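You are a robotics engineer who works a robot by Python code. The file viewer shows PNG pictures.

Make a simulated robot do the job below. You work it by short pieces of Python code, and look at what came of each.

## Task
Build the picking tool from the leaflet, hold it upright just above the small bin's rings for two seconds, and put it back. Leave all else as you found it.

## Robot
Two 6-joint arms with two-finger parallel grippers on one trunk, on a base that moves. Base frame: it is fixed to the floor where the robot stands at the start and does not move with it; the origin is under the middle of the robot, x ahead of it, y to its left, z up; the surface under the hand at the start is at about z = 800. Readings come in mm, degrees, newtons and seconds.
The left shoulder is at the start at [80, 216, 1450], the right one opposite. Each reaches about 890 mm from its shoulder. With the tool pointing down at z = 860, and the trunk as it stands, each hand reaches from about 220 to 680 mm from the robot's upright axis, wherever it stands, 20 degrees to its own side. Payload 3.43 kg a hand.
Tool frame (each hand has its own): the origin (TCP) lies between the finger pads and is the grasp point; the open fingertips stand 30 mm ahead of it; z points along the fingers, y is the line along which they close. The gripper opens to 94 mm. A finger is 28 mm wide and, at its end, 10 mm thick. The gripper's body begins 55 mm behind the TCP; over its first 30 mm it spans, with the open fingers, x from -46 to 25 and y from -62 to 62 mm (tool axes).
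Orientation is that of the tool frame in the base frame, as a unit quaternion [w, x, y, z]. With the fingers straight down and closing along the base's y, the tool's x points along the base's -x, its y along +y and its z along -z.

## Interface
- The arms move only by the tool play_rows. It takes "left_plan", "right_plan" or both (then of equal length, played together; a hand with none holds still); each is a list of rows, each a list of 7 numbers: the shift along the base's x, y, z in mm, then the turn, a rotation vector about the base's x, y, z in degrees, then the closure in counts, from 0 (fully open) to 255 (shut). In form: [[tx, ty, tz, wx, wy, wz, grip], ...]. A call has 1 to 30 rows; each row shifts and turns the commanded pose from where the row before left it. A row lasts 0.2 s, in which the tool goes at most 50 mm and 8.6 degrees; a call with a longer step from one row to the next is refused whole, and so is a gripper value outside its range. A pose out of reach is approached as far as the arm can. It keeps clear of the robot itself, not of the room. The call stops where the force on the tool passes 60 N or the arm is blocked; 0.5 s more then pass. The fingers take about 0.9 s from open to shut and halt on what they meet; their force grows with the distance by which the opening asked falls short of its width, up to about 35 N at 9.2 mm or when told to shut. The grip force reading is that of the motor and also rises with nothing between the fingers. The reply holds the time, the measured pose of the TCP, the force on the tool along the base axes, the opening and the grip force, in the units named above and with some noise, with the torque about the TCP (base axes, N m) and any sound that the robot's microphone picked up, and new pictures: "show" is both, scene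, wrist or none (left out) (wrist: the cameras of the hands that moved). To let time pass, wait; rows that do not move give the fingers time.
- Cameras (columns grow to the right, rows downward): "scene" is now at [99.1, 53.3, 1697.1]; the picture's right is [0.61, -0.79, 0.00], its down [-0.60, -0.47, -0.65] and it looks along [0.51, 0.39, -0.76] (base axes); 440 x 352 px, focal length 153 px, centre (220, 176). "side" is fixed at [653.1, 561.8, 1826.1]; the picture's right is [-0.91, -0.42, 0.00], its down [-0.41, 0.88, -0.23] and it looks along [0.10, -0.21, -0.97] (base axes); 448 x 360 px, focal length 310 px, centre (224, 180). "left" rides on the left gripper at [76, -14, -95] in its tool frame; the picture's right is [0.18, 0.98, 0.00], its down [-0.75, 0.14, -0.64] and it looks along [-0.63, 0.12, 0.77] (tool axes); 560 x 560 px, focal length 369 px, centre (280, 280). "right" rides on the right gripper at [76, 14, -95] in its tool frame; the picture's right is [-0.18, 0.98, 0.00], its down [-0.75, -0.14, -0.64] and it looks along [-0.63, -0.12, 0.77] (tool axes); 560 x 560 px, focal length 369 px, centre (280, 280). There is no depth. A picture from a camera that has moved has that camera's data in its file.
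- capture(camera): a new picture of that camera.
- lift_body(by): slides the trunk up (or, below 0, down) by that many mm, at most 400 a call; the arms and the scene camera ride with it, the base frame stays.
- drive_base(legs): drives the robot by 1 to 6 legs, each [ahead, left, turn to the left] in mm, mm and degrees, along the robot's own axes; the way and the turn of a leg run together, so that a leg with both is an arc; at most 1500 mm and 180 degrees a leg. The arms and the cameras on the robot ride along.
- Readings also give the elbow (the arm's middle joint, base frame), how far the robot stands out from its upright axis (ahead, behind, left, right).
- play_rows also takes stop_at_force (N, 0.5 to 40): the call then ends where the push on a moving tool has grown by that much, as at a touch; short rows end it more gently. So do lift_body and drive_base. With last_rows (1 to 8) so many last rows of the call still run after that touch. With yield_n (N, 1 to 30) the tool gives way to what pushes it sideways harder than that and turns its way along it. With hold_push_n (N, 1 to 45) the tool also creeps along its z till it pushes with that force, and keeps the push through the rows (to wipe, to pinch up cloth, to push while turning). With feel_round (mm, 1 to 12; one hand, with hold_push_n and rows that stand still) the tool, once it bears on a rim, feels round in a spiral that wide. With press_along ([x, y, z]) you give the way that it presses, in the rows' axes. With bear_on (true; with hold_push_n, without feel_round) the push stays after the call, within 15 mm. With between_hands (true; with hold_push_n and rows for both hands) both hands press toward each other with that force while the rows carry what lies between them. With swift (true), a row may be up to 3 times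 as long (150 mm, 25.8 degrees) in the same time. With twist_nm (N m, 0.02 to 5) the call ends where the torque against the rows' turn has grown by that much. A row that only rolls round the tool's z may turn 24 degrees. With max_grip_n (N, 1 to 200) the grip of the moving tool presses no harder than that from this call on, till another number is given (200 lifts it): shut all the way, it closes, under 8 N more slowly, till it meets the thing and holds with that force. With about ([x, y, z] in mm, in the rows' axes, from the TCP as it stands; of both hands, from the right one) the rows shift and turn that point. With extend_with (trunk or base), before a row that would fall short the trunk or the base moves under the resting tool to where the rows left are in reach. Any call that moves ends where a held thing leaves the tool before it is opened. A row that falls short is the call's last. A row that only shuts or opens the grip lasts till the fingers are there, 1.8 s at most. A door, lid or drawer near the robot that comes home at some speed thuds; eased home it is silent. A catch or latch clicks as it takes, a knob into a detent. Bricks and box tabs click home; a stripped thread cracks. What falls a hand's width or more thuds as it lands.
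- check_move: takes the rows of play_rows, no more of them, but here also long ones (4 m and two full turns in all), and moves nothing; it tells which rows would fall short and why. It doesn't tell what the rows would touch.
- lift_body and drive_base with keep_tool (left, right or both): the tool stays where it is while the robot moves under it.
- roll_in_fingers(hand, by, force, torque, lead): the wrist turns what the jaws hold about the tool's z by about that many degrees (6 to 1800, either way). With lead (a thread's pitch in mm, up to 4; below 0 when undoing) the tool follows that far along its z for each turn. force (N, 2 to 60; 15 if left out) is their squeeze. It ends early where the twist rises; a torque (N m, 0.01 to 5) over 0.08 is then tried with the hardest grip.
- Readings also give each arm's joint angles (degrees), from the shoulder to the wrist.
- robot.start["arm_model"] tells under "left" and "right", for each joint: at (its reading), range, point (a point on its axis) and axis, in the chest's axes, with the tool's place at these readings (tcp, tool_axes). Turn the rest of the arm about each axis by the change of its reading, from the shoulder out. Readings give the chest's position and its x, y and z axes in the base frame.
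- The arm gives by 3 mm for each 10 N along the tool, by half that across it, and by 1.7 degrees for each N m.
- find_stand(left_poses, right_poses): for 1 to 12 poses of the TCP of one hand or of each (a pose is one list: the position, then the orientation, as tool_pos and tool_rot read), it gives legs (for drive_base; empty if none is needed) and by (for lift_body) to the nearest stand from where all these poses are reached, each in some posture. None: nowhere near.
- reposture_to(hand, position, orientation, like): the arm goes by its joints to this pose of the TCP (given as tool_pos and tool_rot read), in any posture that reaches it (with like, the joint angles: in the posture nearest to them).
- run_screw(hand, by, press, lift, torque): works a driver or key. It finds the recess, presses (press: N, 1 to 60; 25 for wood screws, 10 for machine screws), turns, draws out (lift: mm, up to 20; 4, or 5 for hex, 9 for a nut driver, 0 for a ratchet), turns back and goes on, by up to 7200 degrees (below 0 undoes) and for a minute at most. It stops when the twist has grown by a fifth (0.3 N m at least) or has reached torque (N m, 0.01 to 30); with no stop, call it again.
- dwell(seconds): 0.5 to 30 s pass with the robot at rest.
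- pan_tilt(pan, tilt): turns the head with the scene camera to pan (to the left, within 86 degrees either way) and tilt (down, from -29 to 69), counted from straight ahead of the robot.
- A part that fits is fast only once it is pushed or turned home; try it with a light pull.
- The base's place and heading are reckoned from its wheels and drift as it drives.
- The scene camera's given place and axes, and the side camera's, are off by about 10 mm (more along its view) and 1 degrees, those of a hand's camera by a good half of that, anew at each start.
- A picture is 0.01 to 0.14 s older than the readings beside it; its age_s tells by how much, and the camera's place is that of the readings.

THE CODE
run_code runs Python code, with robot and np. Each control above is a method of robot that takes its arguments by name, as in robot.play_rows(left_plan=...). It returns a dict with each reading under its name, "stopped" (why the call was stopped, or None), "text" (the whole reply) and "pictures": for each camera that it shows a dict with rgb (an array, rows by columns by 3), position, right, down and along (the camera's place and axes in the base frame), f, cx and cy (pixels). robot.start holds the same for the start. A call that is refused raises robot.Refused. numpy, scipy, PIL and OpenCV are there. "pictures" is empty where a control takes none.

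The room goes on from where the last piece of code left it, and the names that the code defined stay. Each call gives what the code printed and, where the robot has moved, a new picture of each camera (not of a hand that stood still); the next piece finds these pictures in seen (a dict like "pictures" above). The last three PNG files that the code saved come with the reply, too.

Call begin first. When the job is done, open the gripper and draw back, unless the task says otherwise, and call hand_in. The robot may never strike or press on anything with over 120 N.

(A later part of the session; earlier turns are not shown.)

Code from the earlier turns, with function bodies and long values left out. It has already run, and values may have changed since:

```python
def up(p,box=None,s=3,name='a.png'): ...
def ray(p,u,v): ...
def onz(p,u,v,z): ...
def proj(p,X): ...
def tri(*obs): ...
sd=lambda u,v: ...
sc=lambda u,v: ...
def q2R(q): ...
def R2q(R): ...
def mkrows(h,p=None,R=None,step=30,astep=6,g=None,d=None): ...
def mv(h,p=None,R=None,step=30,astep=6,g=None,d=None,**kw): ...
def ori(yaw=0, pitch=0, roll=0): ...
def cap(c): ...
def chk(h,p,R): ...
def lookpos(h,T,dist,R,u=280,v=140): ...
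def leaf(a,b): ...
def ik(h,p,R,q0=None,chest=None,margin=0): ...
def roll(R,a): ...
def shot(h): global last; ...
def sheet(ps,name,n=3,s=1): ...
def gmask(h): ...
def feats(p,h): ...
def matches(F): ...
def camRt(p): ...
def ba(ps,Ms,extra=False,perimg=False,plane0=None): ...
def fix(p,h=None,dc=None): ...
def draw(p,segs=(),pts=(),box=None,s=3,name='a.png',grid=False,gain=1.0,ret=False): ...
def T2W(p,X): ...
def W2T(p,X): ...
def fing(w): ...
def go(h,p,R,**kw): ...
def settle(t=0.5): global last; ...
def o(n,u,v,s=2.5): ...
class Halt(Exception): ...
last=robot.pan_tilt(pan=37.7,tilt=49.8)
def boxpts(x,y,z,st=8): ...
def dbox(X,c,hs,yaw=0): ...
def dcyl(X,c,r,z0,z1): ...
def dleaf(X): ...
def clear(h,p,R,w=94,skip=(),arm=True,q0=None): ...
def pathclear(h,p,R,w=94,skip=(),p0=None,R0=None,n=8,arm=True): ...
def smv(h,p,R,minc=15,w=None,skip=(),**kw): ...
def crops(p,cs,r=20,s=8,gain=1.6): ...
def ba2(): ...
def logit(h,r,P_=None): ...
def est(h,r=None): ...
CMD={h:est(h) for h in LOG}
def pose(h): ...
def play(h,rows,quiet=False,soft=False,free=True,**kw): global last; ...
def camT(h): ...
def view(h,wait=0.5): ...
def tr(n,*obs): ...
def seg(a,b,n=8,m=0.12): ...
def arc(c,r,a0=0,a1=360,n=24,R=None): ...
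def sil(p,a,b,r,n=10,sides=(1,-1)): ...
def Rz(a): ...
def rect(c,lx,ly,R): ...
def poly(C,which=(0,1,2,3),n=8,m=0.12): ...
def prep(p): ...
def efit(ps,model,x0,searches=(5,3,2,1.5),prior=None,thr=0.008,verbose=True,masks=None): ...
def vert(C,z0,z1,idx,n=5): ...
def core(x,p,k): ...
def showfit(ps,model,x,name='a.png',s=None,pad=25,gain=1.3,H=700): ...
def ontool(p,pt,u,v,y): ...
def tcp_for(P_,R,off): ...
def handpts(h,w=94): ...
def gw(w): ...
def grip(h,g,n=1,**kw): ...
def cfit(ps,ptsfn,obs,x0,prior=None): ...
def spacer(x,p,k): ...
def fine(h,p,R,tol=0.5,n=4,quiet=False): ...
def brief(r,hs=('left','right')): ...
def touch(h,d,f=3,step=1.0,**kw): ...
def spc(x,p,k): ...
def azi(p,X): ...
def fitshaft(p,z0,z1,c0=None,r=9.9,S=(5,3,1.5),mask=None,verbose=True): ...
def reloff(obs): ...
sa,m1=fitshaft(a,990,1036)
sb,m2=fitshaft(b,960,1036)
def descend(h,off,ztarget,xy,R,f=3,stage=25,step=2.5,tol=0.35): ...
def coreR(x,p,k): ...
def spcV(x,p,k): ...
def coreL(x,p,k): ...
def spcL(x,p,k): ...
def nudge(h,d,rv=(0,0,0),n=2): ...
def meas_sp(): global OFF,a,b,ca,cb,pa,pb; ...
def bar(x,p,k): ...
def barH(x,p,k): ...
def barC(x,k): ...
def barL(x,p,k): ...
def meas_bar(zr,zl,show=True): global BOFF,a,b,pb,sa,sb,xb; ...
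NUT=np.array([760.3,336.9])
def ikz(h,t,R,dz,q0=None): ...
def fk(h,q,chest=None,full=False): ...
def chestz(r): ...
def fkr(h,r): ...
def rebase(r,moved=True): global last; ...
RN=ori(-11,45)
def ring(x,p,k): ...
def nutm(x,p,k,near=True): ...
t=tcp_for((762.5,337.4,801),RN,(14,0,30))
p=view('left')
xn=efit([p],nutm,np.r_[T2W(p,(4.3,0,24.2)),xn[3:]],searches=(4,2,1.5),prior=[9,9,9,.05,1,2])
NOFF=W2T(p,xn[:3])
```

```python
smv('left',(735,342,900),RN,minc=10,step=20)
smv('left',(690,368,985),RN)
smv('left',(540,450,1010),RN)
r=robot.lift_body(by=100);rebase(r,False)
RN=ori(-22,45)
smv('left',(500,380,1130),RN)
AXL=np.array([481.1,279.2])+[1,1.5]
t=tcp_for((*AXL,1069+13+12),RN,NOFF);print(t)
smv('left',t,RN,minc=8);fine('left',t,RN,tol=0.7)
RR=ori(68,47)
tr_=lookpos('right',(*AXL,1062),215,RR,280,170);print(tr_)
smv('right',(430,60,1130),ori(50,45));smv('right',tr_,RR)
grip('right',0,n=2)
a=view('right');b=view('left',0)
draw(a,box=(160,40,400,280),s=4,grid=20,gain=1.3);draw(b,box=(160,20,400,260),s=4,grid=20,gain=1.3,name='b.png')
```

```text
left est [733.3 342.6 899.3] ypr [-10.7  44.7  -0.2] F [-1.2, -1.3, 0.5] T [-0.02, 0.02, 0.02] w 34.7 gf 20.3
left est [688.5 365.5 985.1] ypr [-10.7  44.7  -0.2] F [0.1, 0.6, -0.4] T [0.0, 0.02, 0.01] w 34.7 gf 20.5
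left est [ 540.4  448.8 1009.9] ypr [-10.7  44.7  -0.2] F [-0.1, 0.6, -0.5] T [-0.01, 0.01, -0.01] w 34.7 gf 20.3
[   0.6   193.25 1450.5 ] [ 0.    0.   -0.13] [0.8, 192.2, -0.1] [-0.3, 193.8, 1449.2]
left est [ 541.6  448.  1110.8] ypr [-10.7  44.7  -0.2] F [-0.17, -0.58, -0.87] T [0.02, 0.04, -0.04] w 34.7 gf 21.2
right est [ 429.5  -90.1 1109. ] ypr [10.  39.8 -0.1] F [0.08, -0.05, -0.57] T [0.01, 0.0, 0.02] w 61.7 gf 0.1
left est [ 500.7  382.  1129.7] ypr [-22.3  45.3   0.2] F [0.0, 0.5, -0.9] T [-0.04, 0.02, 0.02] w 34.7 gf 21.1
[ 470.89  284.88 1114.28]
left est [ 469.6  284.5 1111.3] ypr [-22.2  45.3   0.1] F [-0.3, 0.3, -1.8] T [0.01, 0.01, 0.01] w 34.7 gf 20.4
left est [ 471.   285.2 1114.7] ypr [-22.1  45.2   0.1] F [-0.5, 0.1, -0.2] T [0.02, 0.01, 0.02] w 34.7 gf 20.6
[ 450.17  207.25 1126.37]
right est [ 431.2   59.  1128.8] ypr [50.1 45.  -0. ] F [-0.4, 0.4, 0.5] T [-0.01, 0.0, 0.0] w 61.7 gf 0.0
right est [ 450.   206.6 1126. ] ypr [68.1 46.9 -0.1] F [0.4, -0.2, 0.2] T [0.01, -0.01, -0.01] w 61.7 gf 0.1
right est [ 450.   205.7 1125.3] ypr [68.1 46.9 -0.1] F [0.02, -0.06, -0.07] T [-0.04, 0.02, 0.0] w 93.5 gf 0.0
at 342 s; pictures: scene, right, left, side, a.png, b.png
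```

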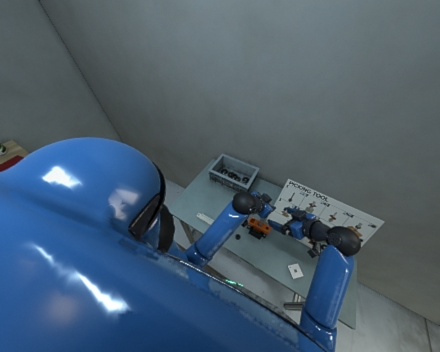

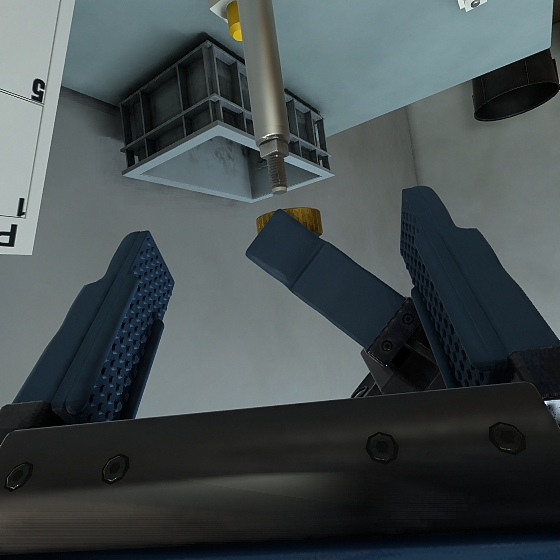

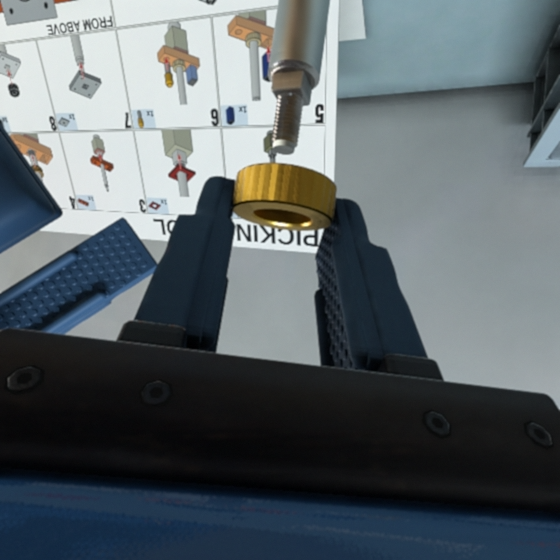

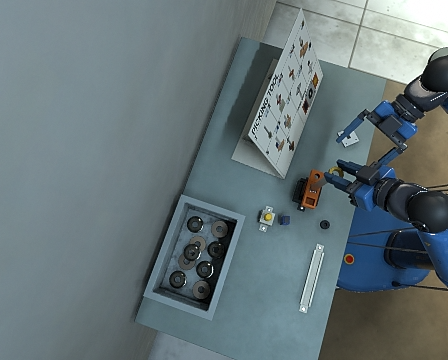

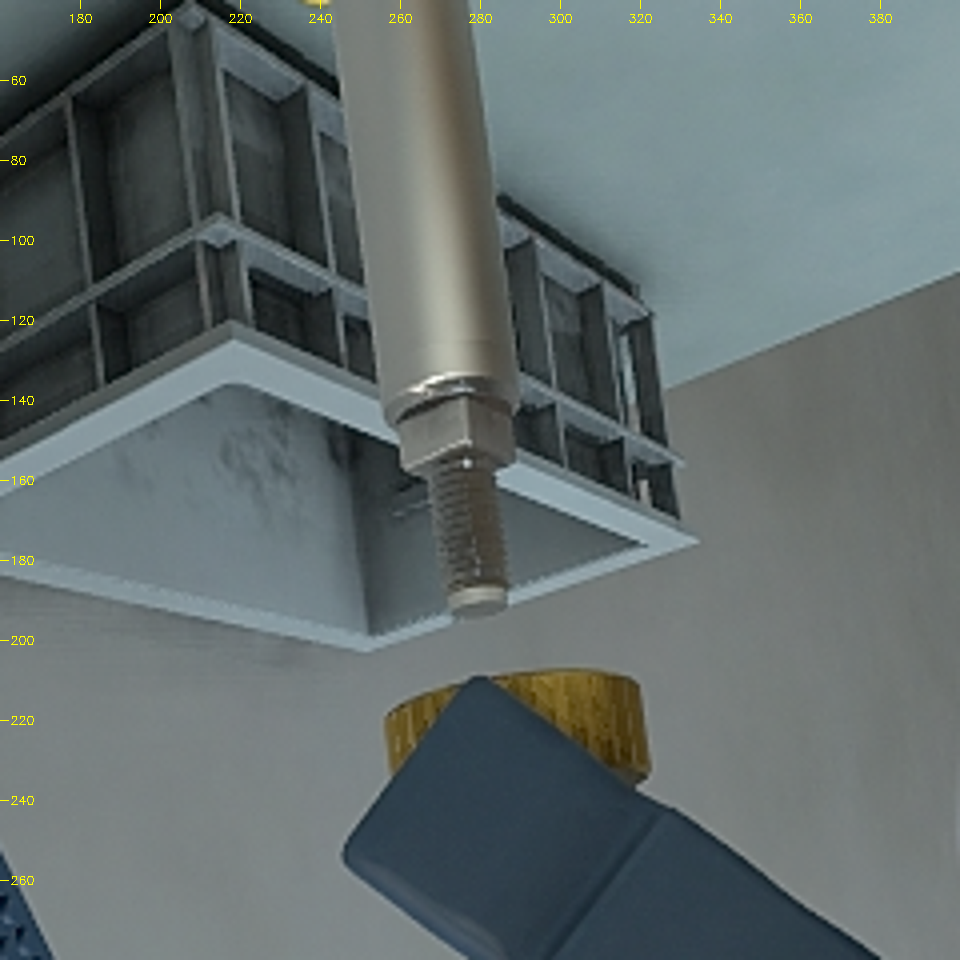

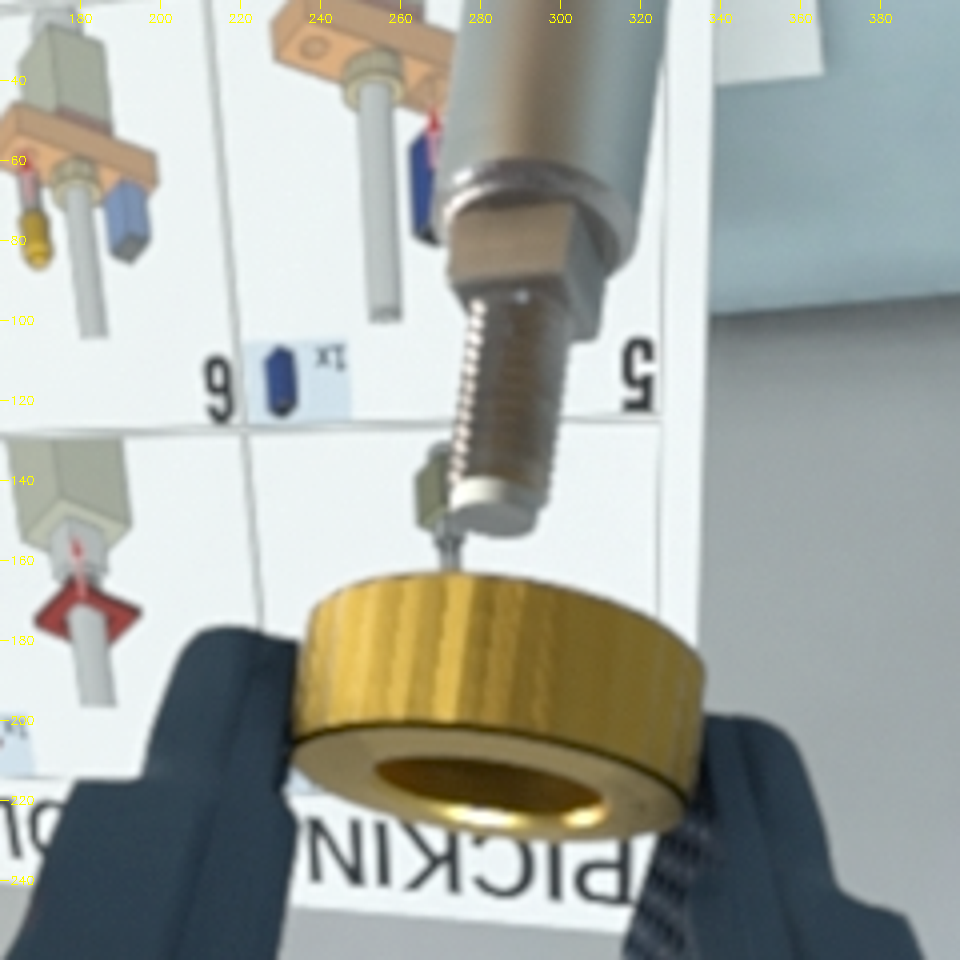

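```python
def nutS(x,p,k):
    c=x[:3];v=p['position'][:2]-c[:2];a0=np.degrees(np.arctan2(v[1],v[0]))
    return np.vstack([sil(p,c-[0,0,11],c-[0,0,4],x[3],8),arc(c-[0,0,13],x[3]-.3,a0+15,a0+70,6),arc(c-[0,0,13],x[3]-.3,a0-70,a0-40,4)])
NR=17.6
def meas_nut(zr,zl,show=True,init=None):
    global a,b,xn,na,sa,sb,NOFF
    a=view('right');b=view('left',0)
    xn=efit([b],nutm,np.r_[T2W(b,NOFF),NR,10,13],searches=(3,2,1.5),prior=[9,9,9,.01,1,1],verbose=False)
    sa,m1=fitshaft(a,*zr,c0=sa[:2],verbose=False);sb,m2=fitshaft(b,*zl,c0=sb[:2],verbose=False)
    na=efit([a],nutS,np.r_[xn[:3]+(init if init is not None else 0),NR],searches=(5,3,1.5),prior=[4,4,4,.3],verbose=False)
    e=reloff([(a,na,sa),(b,xn,sb)]);print('off',e,'nutL',xn,'NOFF',W2T(b,xn[:3]),'sb',sb,'nutR',na,'sa',sa)
    if show:
        showfit([b],lambda x,p,k:np.vstack([nutm(xn,p,k),m2(sb,p,k)]),0,H=800,pad=15,name='b.png')
        showfit([a],lambda x,p,k:np.vstack([nutS(na,p,k),m1(sa,p,k)]),0,H=900,pad=15,name='a.png')
    return e
c_,_=tri((a,289.5,228),(b,283,212));print(c_,W2T(b,c_),tri((a,279.3,190.5),(b,283,148.5)))
NOFF=W2T(b,c_)
sa=sb=np.r_[tri((a,279.3,190.5),(b,283,148.5))[0][:2],9.7]
e=meas_nut((980,1036),(1015,1036))
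```

```text
[ 479.59  281.51 1091.16] [10.14 -0.19 23.07] (array([ 480.72,  278.12, 1068.85]), [0.2, 0.2])
laterals [2.8  2.65]
off [-1.48  3.25] nutL [ 478.32  281.84 1092.68   17.6    10.55   14.21] NOFF [ 9.98 -0.35 21.08] sb [480.93 278.31   9.63] nutR [ 478.91  281.04 1095.88   17.64] sa [480.65 278.24   9.7 ]
at 342 s; pictures: scene, side, b.png, a.png
```

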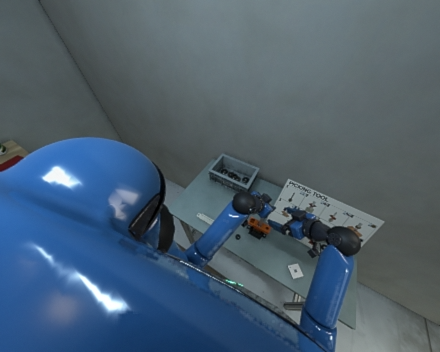

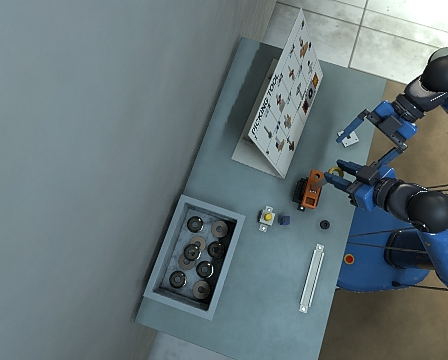

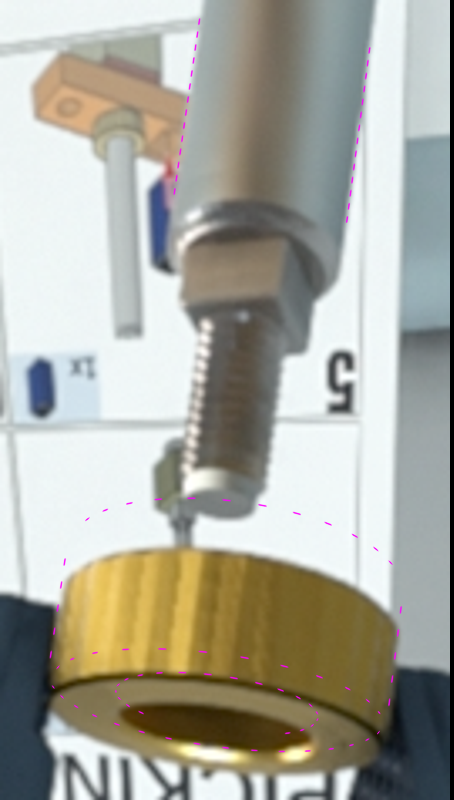

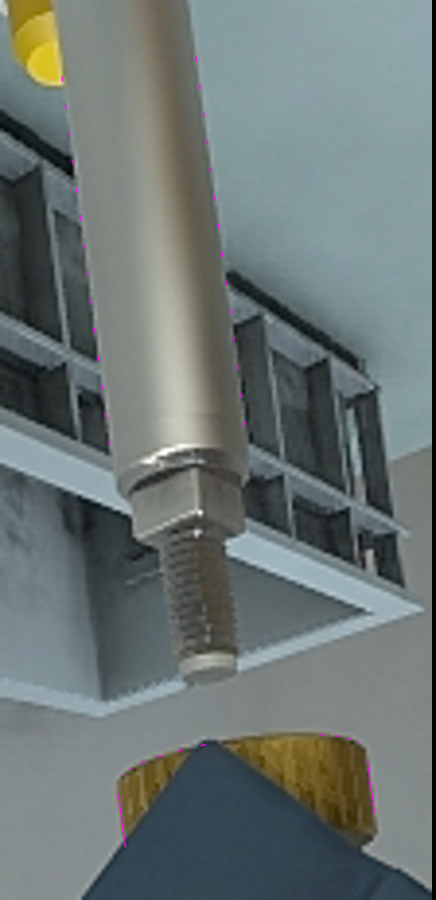

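```python
NOFF=W2T(b,(479.2,281.5,1095.2))
e=meas_nut((980,1036),(1015,1036))
NOFF=W2T(b,np.r_[sb[:2]+e,xn[2]]);print(NOFF)
AXL=sb[:2].copy()
fine('left',tcp_for((*AXL,1088),RN,NOFF),RN)
descend('left',NOFF,1066,AXL,RN,stage=12)
e=meas_nut((980,1036),(1000,1030))
```

```text
laterals [2.78 2.82]
off [-1.39  3.39] nutL [ 479.16  281.77 1095.19   17.6     9.6    12.29] NOFF [ 7.63 -0.09 19.89] sb [481.06 278.28   9.65] nutR [ 479.01  281.2  1095.87   17.65] sa [480.69 278.31   9.71]
[ 7.26  0.01 20.26]
left est [ 472.2  280.7 1108. ] ypr [-22.   45.    0.1] F [-0.1, -0.1, -1.2] T [-0.03, 0.03, 0.03] w 34.7 gf 20.4
part [ 481.68  278.95 1075.69] F [0.5, 0.5, -1.1]
part [ 481.52  278.31 1067.31] F [-0.3, -0.2, -0.4]
part [ 480.89  278.07 1065.89] F [-0.1, 0.4, -0.6]
laterals [0.49 0.11]
off [-0.43  0.24] nutL [ 481.12  277.99 1065.57   17.6     9.75   12.32] NOFF [ 7.2   0.   20.72] sb [481.09 277.89   9.68] nutR [ 480.16  278.78 1066.45   17.6 ] sa [480.54 278.44   9.76]
at 349 s; pictures: scene, left, side, b.png, a.png
```

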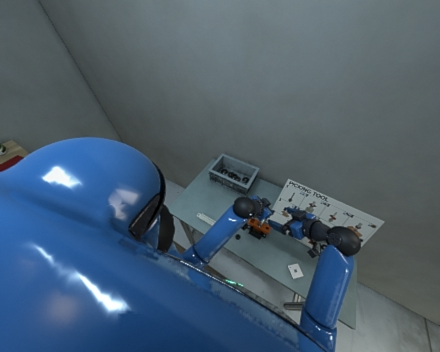

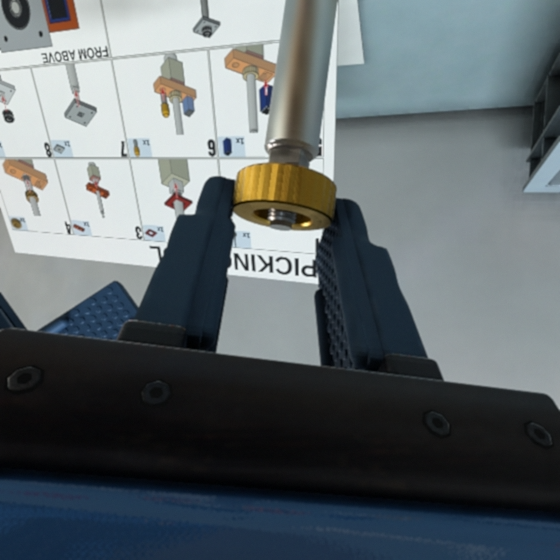

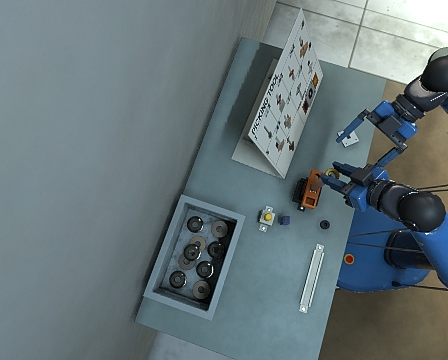

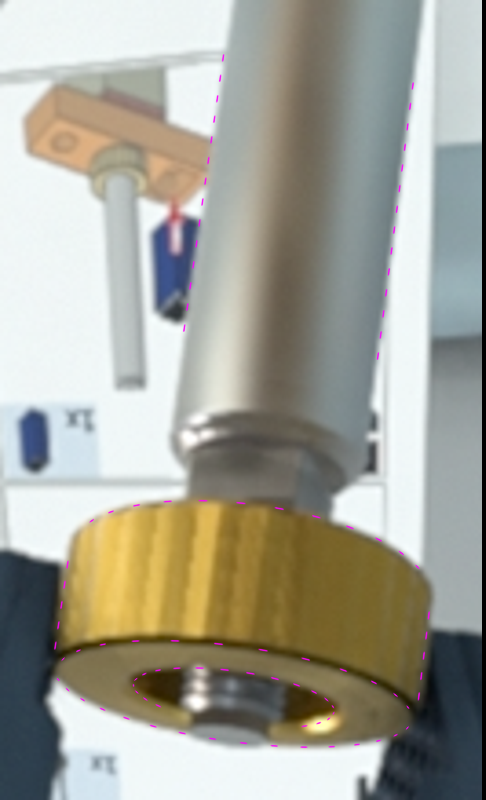

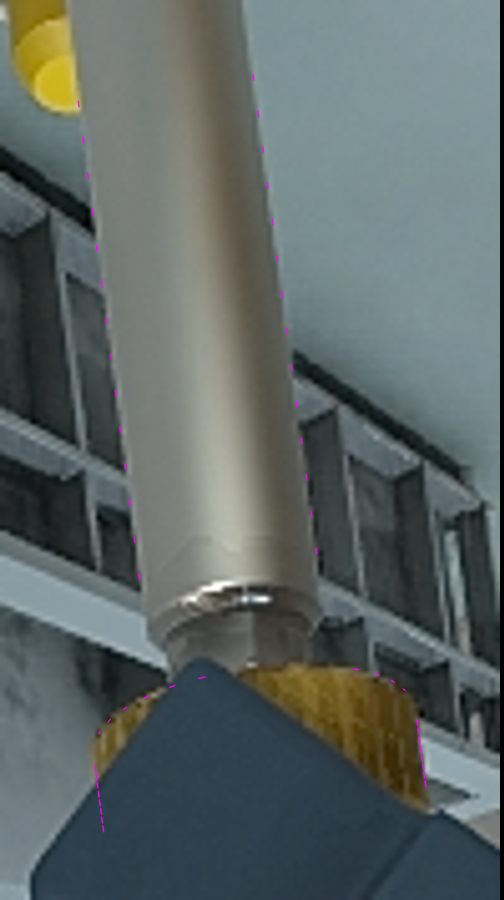

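```python
touch('left',(0.3,-0.2,-8),f=3,step=0.8)
e=meas_nut((980,1030),(990,1025),False)
r=touch('left',(-e[0]*.6,-e[1]*.6,-8),f=3,step=0.5)
e=meas_nut((980,1020),(985,1015))
```

```text
left est [ 472.7  281.7 1083.3] ypr [-22.1  44.9   0.3] F [0.3, 0.1, -1.6] T [-0.01, -0.07, -0.09] w 34.7 gf 20.9
STOPPED stopped in row 5 (left hand): the force on the tool changed by as much as was asked (hand on the other arm); the commanded pose now lies on the row's line, as far along as the tool got
  >> stopped in row 5 (left hand): the force on the tool changed by as much as was asked (hand on the other arm); the commanded pose now lies on the row's line, as far along as the tool got
laterals [0.22 0.08]
off [-0.17  0.14] nutL [ 479.2   278.9  1063.95   17.6     9.28   11.74] NOFF [ 8.55 -0.21 18.73] sb [481.34 278.2    9.61] nutR [ 480.44  278.36 1065.03   17.62] sa [480.73 278.44   9.69]
left est [ 471.5  282.2 1074.9] ypr [-21.9  44.8  -0.1] F [1.1, 1.5, -0.6] T [-0.09, 0.05, -0.07] w 34.7 gf 20.4
laterals [3.13 0.41]
off [-2.87  1.27] nutL [ 478.09  279.22 1056.08   17.6     9.36   11.67] NOFF [ 8.69 -0.36 18.54] sb [481.39 277.83   9.59] nutR [ 478.19  279.05 1056.43   19.15] sa [481.3  278.27   9.69]
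at 355 s; pictures: scene, left, side, b.png, a.png
```

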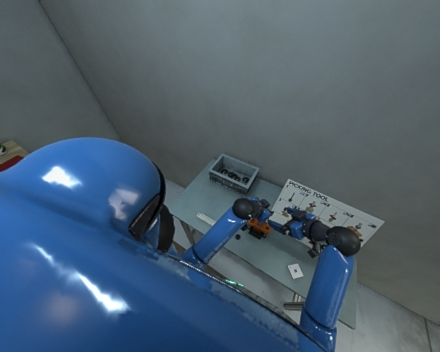

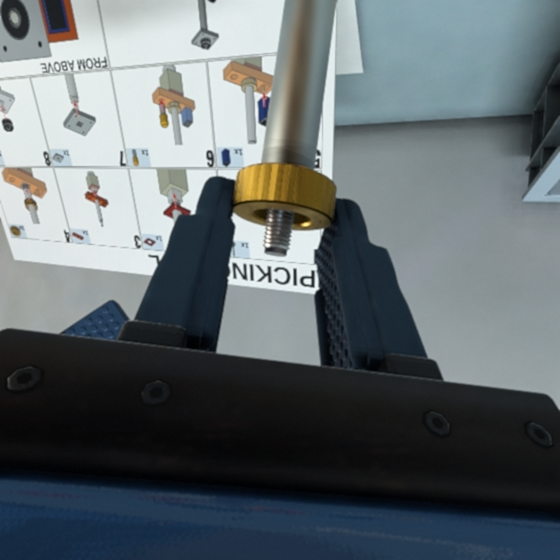

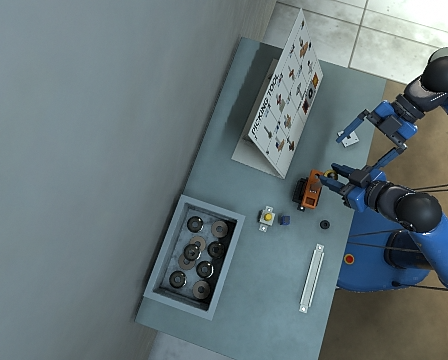

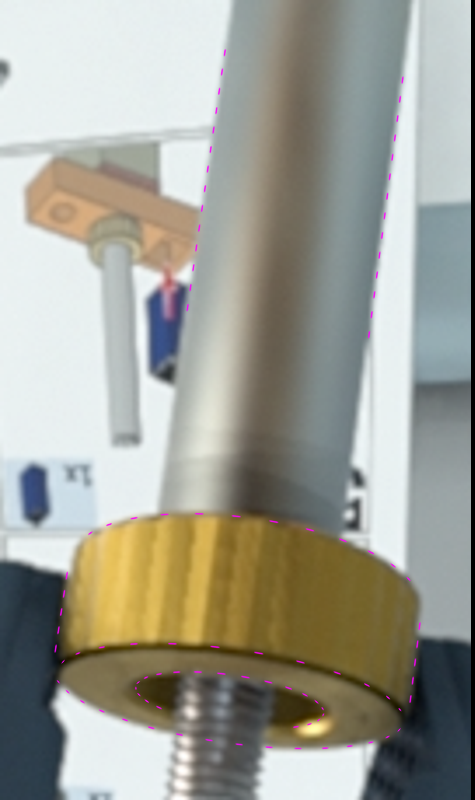

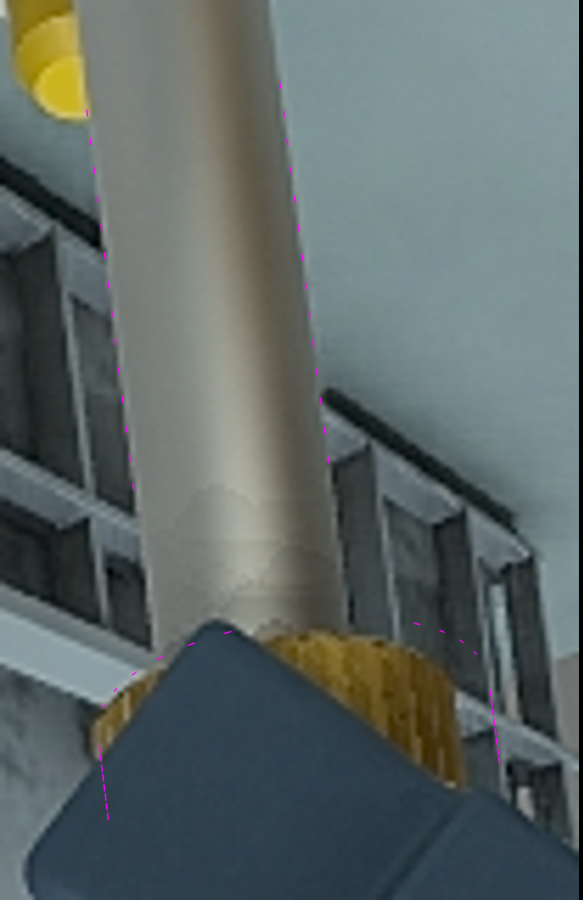

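```python
mv('right',d=(0,-45,0),step=8)
from scipy.spatial import cKDTree
def otherd(h,p,R,w):
    o_='left' if h=='right' else 'right';po,Ro=CMD[o_]
    Y=np.vstack(list(handpts(o_,last[o_+'_grip_width']).values()));Y=Ro.apply(Y)+po
    X=R.apply(np.vstack(list(handpts(h,w).values())))+p
    return float(cKDTree(Y).query(X)[0].min())
_clear0=clear
def clear(h,p,R,w=94,skip=(),arm=True,q0=None):
    return sorted(_clear0(h,p,R,w,skip,arm,q0)+[(round(otherd(h,p,R,w)-3,1),'hand','other hand')])
settle();brief(last)
print([round(otherd('left',pose('left')[0]+[0,0,-dz],RN,35)) for dz in (0,30,60,90,120,150)])
RR=ori(80,50)
tr_=lookpos('right',(*AXL,1035),265,RR,280,190);print(tr_)
smv('right',tr_,RR)
a=view('right');b=view('left',0)
draw(a,box=(200,100,380,280),s=5,grid=20,gain=1.3);draw(b,box=(200,100,380,280),s=5,grid=20,gain=1.3,name='b.png')
```

```text
right est [ 450.3  161.4 1124.3] ypr [68.3 46.7 -0.5] F [0.4, 0.0, -0.5] T [-0.02, 0.02, -0.01] w 93.5 gf 0.0
left est [ 471.3  281.9 1074.9] ypr [-22.   44.7   0.2] F [-0.25, 0.16, -0.62] T [0.01, 0.0, -0.04] w 34.6 gf 20.8
right est [ 450.3  161.4 1124.3] ypr [68.3 46.7 -0.5] F [0.14, 0.23, 0.17] T [0.01, 0.03, -0.01] w 93.5 gf 0.0
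[27, 26, 36, 54, 67, 83]
[ 449.81  147.37 1097.07]
right est [ 450.4  147.7 1095.5] ypr [80.6 49.9 -0.8] F [-1.3, -0.4, -0.1] T [0.0, -0.03, 0.02] w 93.5 gf 0.1
at 359 s; pictures: scene, right, side, a.png, b.png
```

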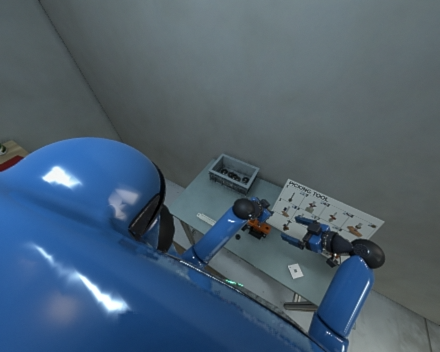

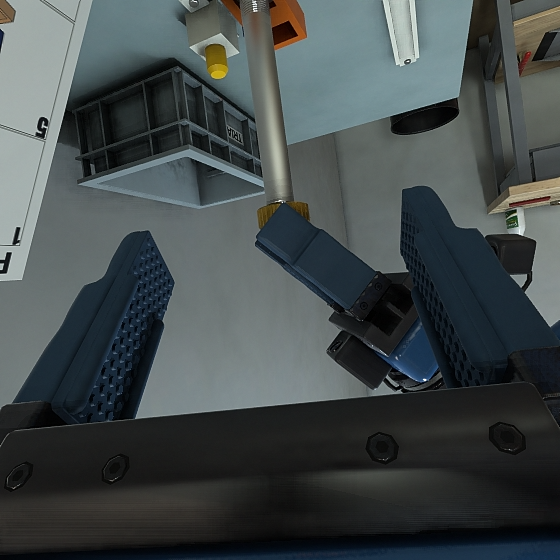

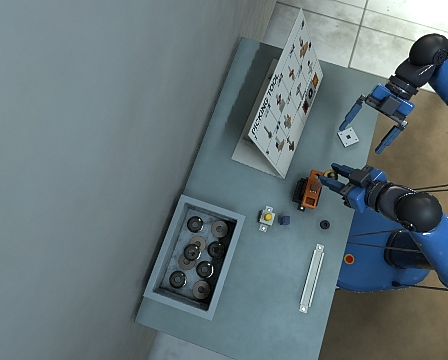

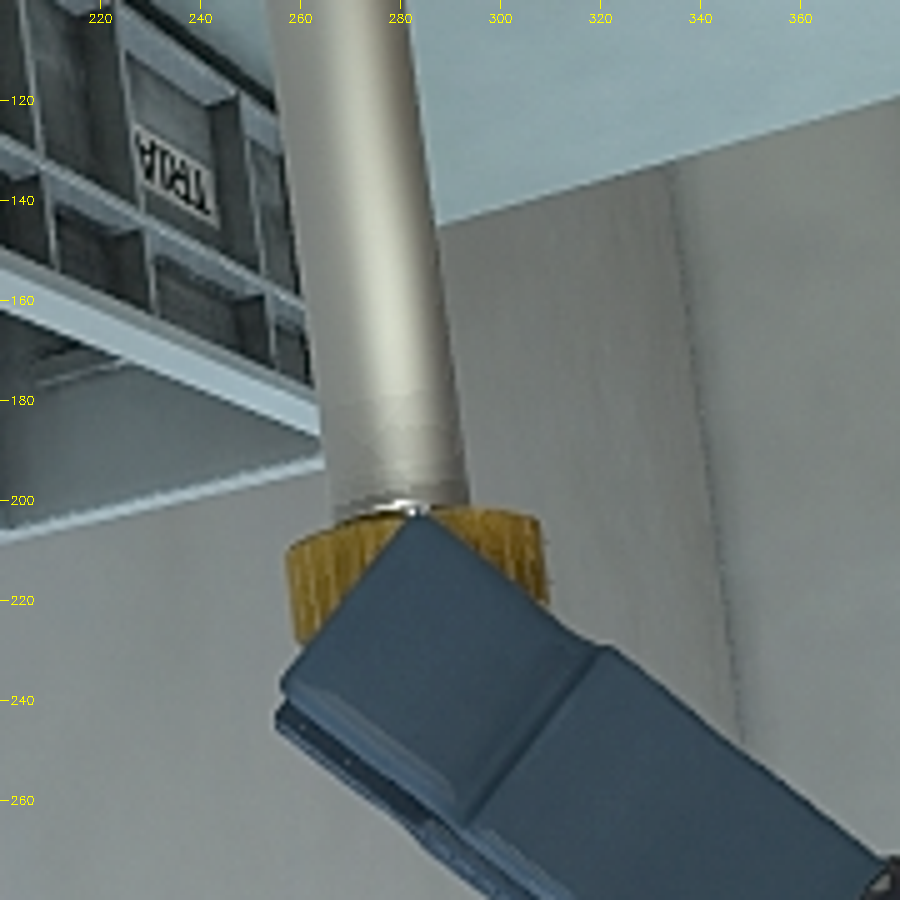

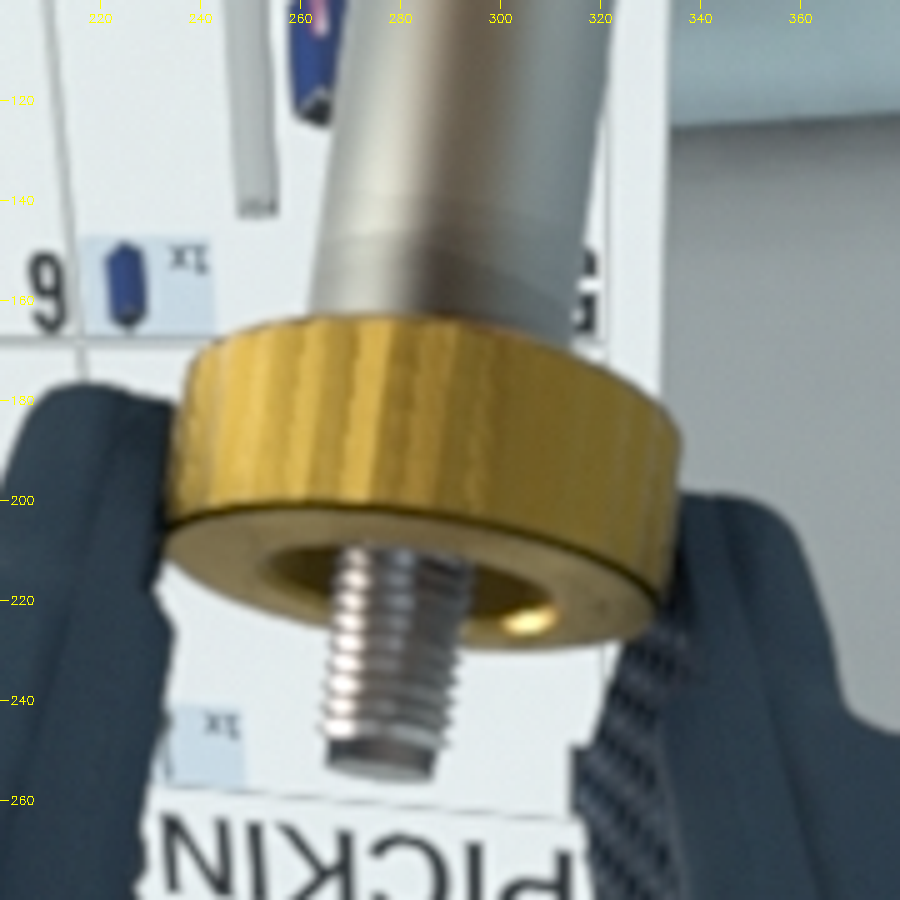

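```python
def nutS(x,p,k):
    c=x[:3];v=p['position'][:2]-c[:2];a0=np.degrees(np.arctan2(v[1],v[0]))
    return np.vstack([sil(p,c-[0,0,11.5],c-[0,0,5],x[3],8),arc(c-[0,0,13],x[3]-.3,a0+35,a0+70,4),arc(c-[0,0,13],x[3]-.3,a0-70,a0-35,4)])
NOFF=np.array([7.2,0,20.5]);sa=np.array([480.7,278.4]);
def meas_nut(zr,zl,show=True):
    global a,b,xn,na,sa,sb
    a=view('right');b=view('left',0);c0=T2W(b,NOFF)
    xn=efit([b],nutm,np.r_[c0,NR,9.8,12.4],searches=(2,1.5),prior=[.5,.5,.5,.01,.2,.2],verbose=False)
    sa,m1=fitshaft(a,*zr,c0=sa[:2],verbose=False);sb,m2=fitshaft(b,*zl,c0=sb[:2],verbose=False)
    na=efit([a],nutS,np.r_[c0+[0,0,.7],NR],searches=(3,2,1.5),prior=[2,2,2,.05],verbose=False)
    e=reloff([(a,na,sa),(b,xn,sb)]);print('off',e,'nutL',xn[:3],'sb',sb,'nutR',na,'sa',sa)
    if show:
        showfit([b],lambda x,p,k:np.vstack([nutm(xn,p,k),m2(sb,p,k)]),0,H=800,pad=15,name='b.png')
        showfit([a],lambda x,p,k:np.vstack([nutS(na,p,k),m1(sa,p,k)]),0,H=900,pad=15,name='a.png')
    return e
e=meas_nut((980,1036),(985,1020),False)
nudge('left',(-e[0]*.8,-e[1]*.8,0.3))
e=meas_nut((980,1036),(985,1020),False)
r=touch('left',(-e[0]*.5,-e[1]*.5,-10),f=3.5,step=0.6)
a=view('right');b=view('left',0);brief(last,('left',));print(T2W(b,NOFF))
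draw(a,box=(200,100,380,280),s=5,grid=20,gain=1.3);draw(b,box=(200,100,380,280),s=5,grid=20,gain=1.3,name='b.png')
```

```text
laterals [1.02 0.42]
off [-0.87  0.69] nutL [ 480.11  278.46 1055.13] sb [481.47 277.62   9.65] nutR [ 480.15  278.66 1056.74   17.6 ] sa [481.12 278.35   9.72]
laterals [0.74 0.52]
off [-0.57  0.71] nutL [ 480.73  279.03 1055.62] sb [481.77 278.19   9.64] nutR [ 480.51  278.93 1057.32   17.6 ] sa [481.13 278.4    9.72]
left est [ 471.8  281.5 1066.3] ypr [-22.   44.7   0.2] F [0.8, 0.5, -0.4] T [0.0, -0.01, 0.03] w 34.6 gf 20.0
left est [ 471.5  281.6 1066. ] ypr [-22.   44.7   0.2] F [0.15, -0.08, -0.71] T [0.03, 0.03, -0.01] w 34.6 gf 20.3
[ 480.18  278.22 1046.38]
at 364 s; pictures: scene, left, side, a.png, b.png
```

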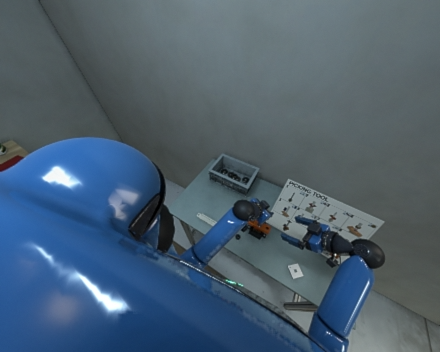

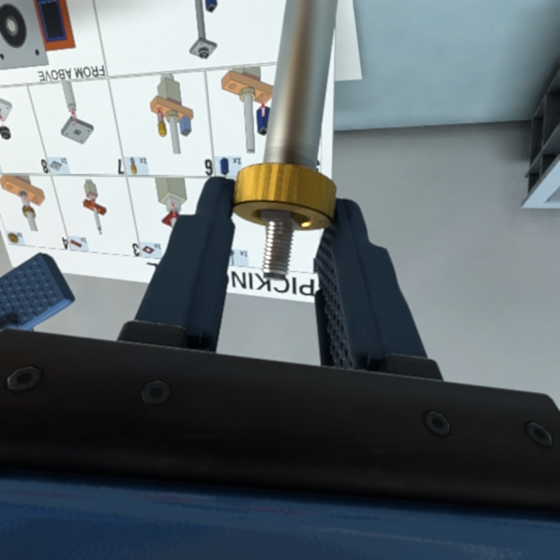

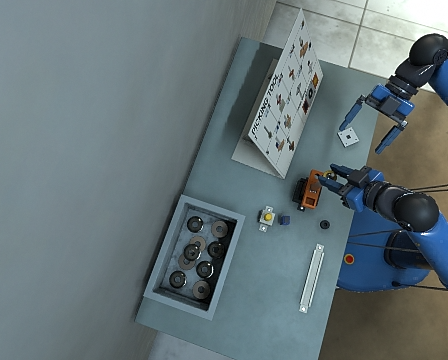

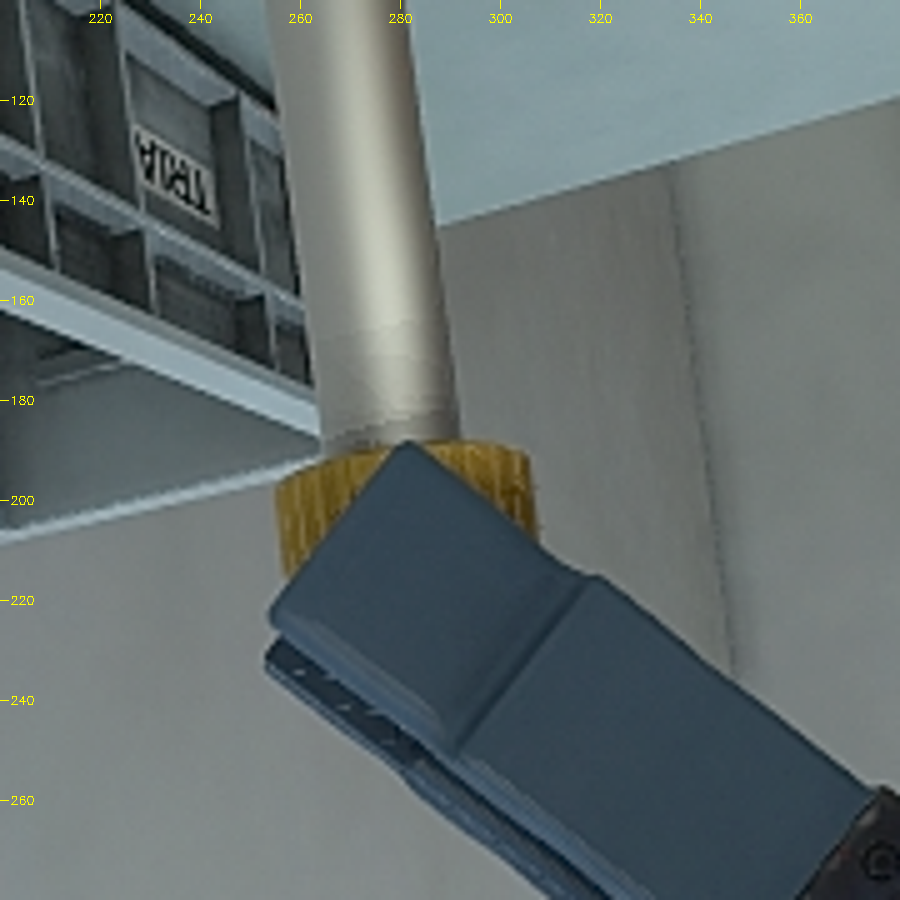

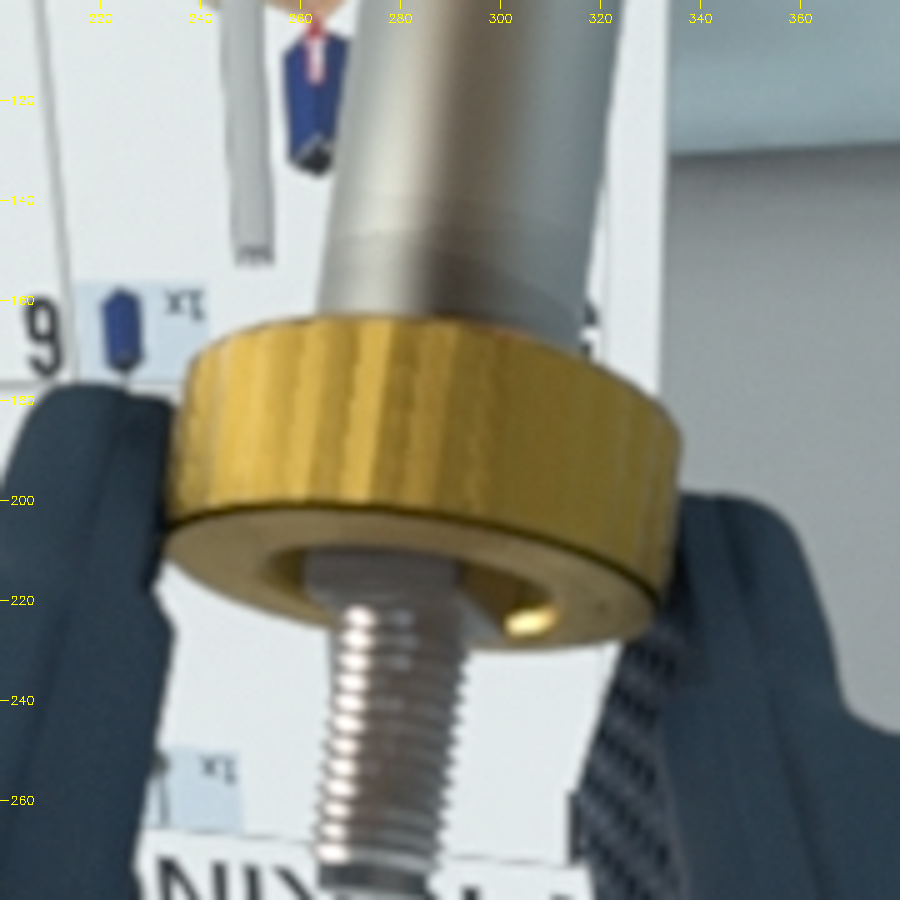

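```python
AXL=np.array([481.0,278.0])
ok=descend('left',NOFF,945,AXL,RN,f=6,stage=15,step=2)
RR=ori(80,52)
tr_=lookpos('right',(*AXL,915),265,RR,280,190);print(tr_)
smv('right',tr_,RR)
a=view('right');b=view('left',0);brief(last)
draw(a,box=(200,120,380,300),s=5,grid=20,gain=1.3);draw(b,box=(200,80,380,260),s=5,grid=20,gain=1.3,name='b.png')
```

```text
part [ 481.98  278.71 1031.82] F [-0.4, -0.4, -1.1]
part [ 481.36  277.77 1015.87] F [0.1, -0.6, -1.0]
part [481.19 276.71 999.7 ] F [0.3, 0.6, -0.5]
part [479.75 277.95 985.04] F [0.6, 0.7, -2.0]
part [482.74 278.07 970.58] F [-0.6, 0.5, -0.8]
part [480.48 277.55 954.81] F [1.1, 1.3, 0.5]
part [480.32 278.61 943.76] F [0.3, 0.3, -0.5]
[449.38 145.03 972.35]
right est [448.7 144.9 971.1] ypr [80.5 51.9 -0.2] F [0.0, 0.5, -0.5] T [-0.02, 0.0, 0.03] w 93.5 gf 0.0
left est [472.  282.1 964.1] ypr [-22.3  44.8   0.2] F [-0.26, 0.46, -0.57] T [-0.04, 0.04, 0.0] w 34.6 gf 20.5
right est [448.8 145.1 971.6] ypr [80.5 51.6 -0.6] F [-0.23, -0.1, -0.17] T [0.03, -0.05, 0.01] w 93.5 gf 0.2
at 380 s; pictures: scene, right, left, side, a.png, b.png
```

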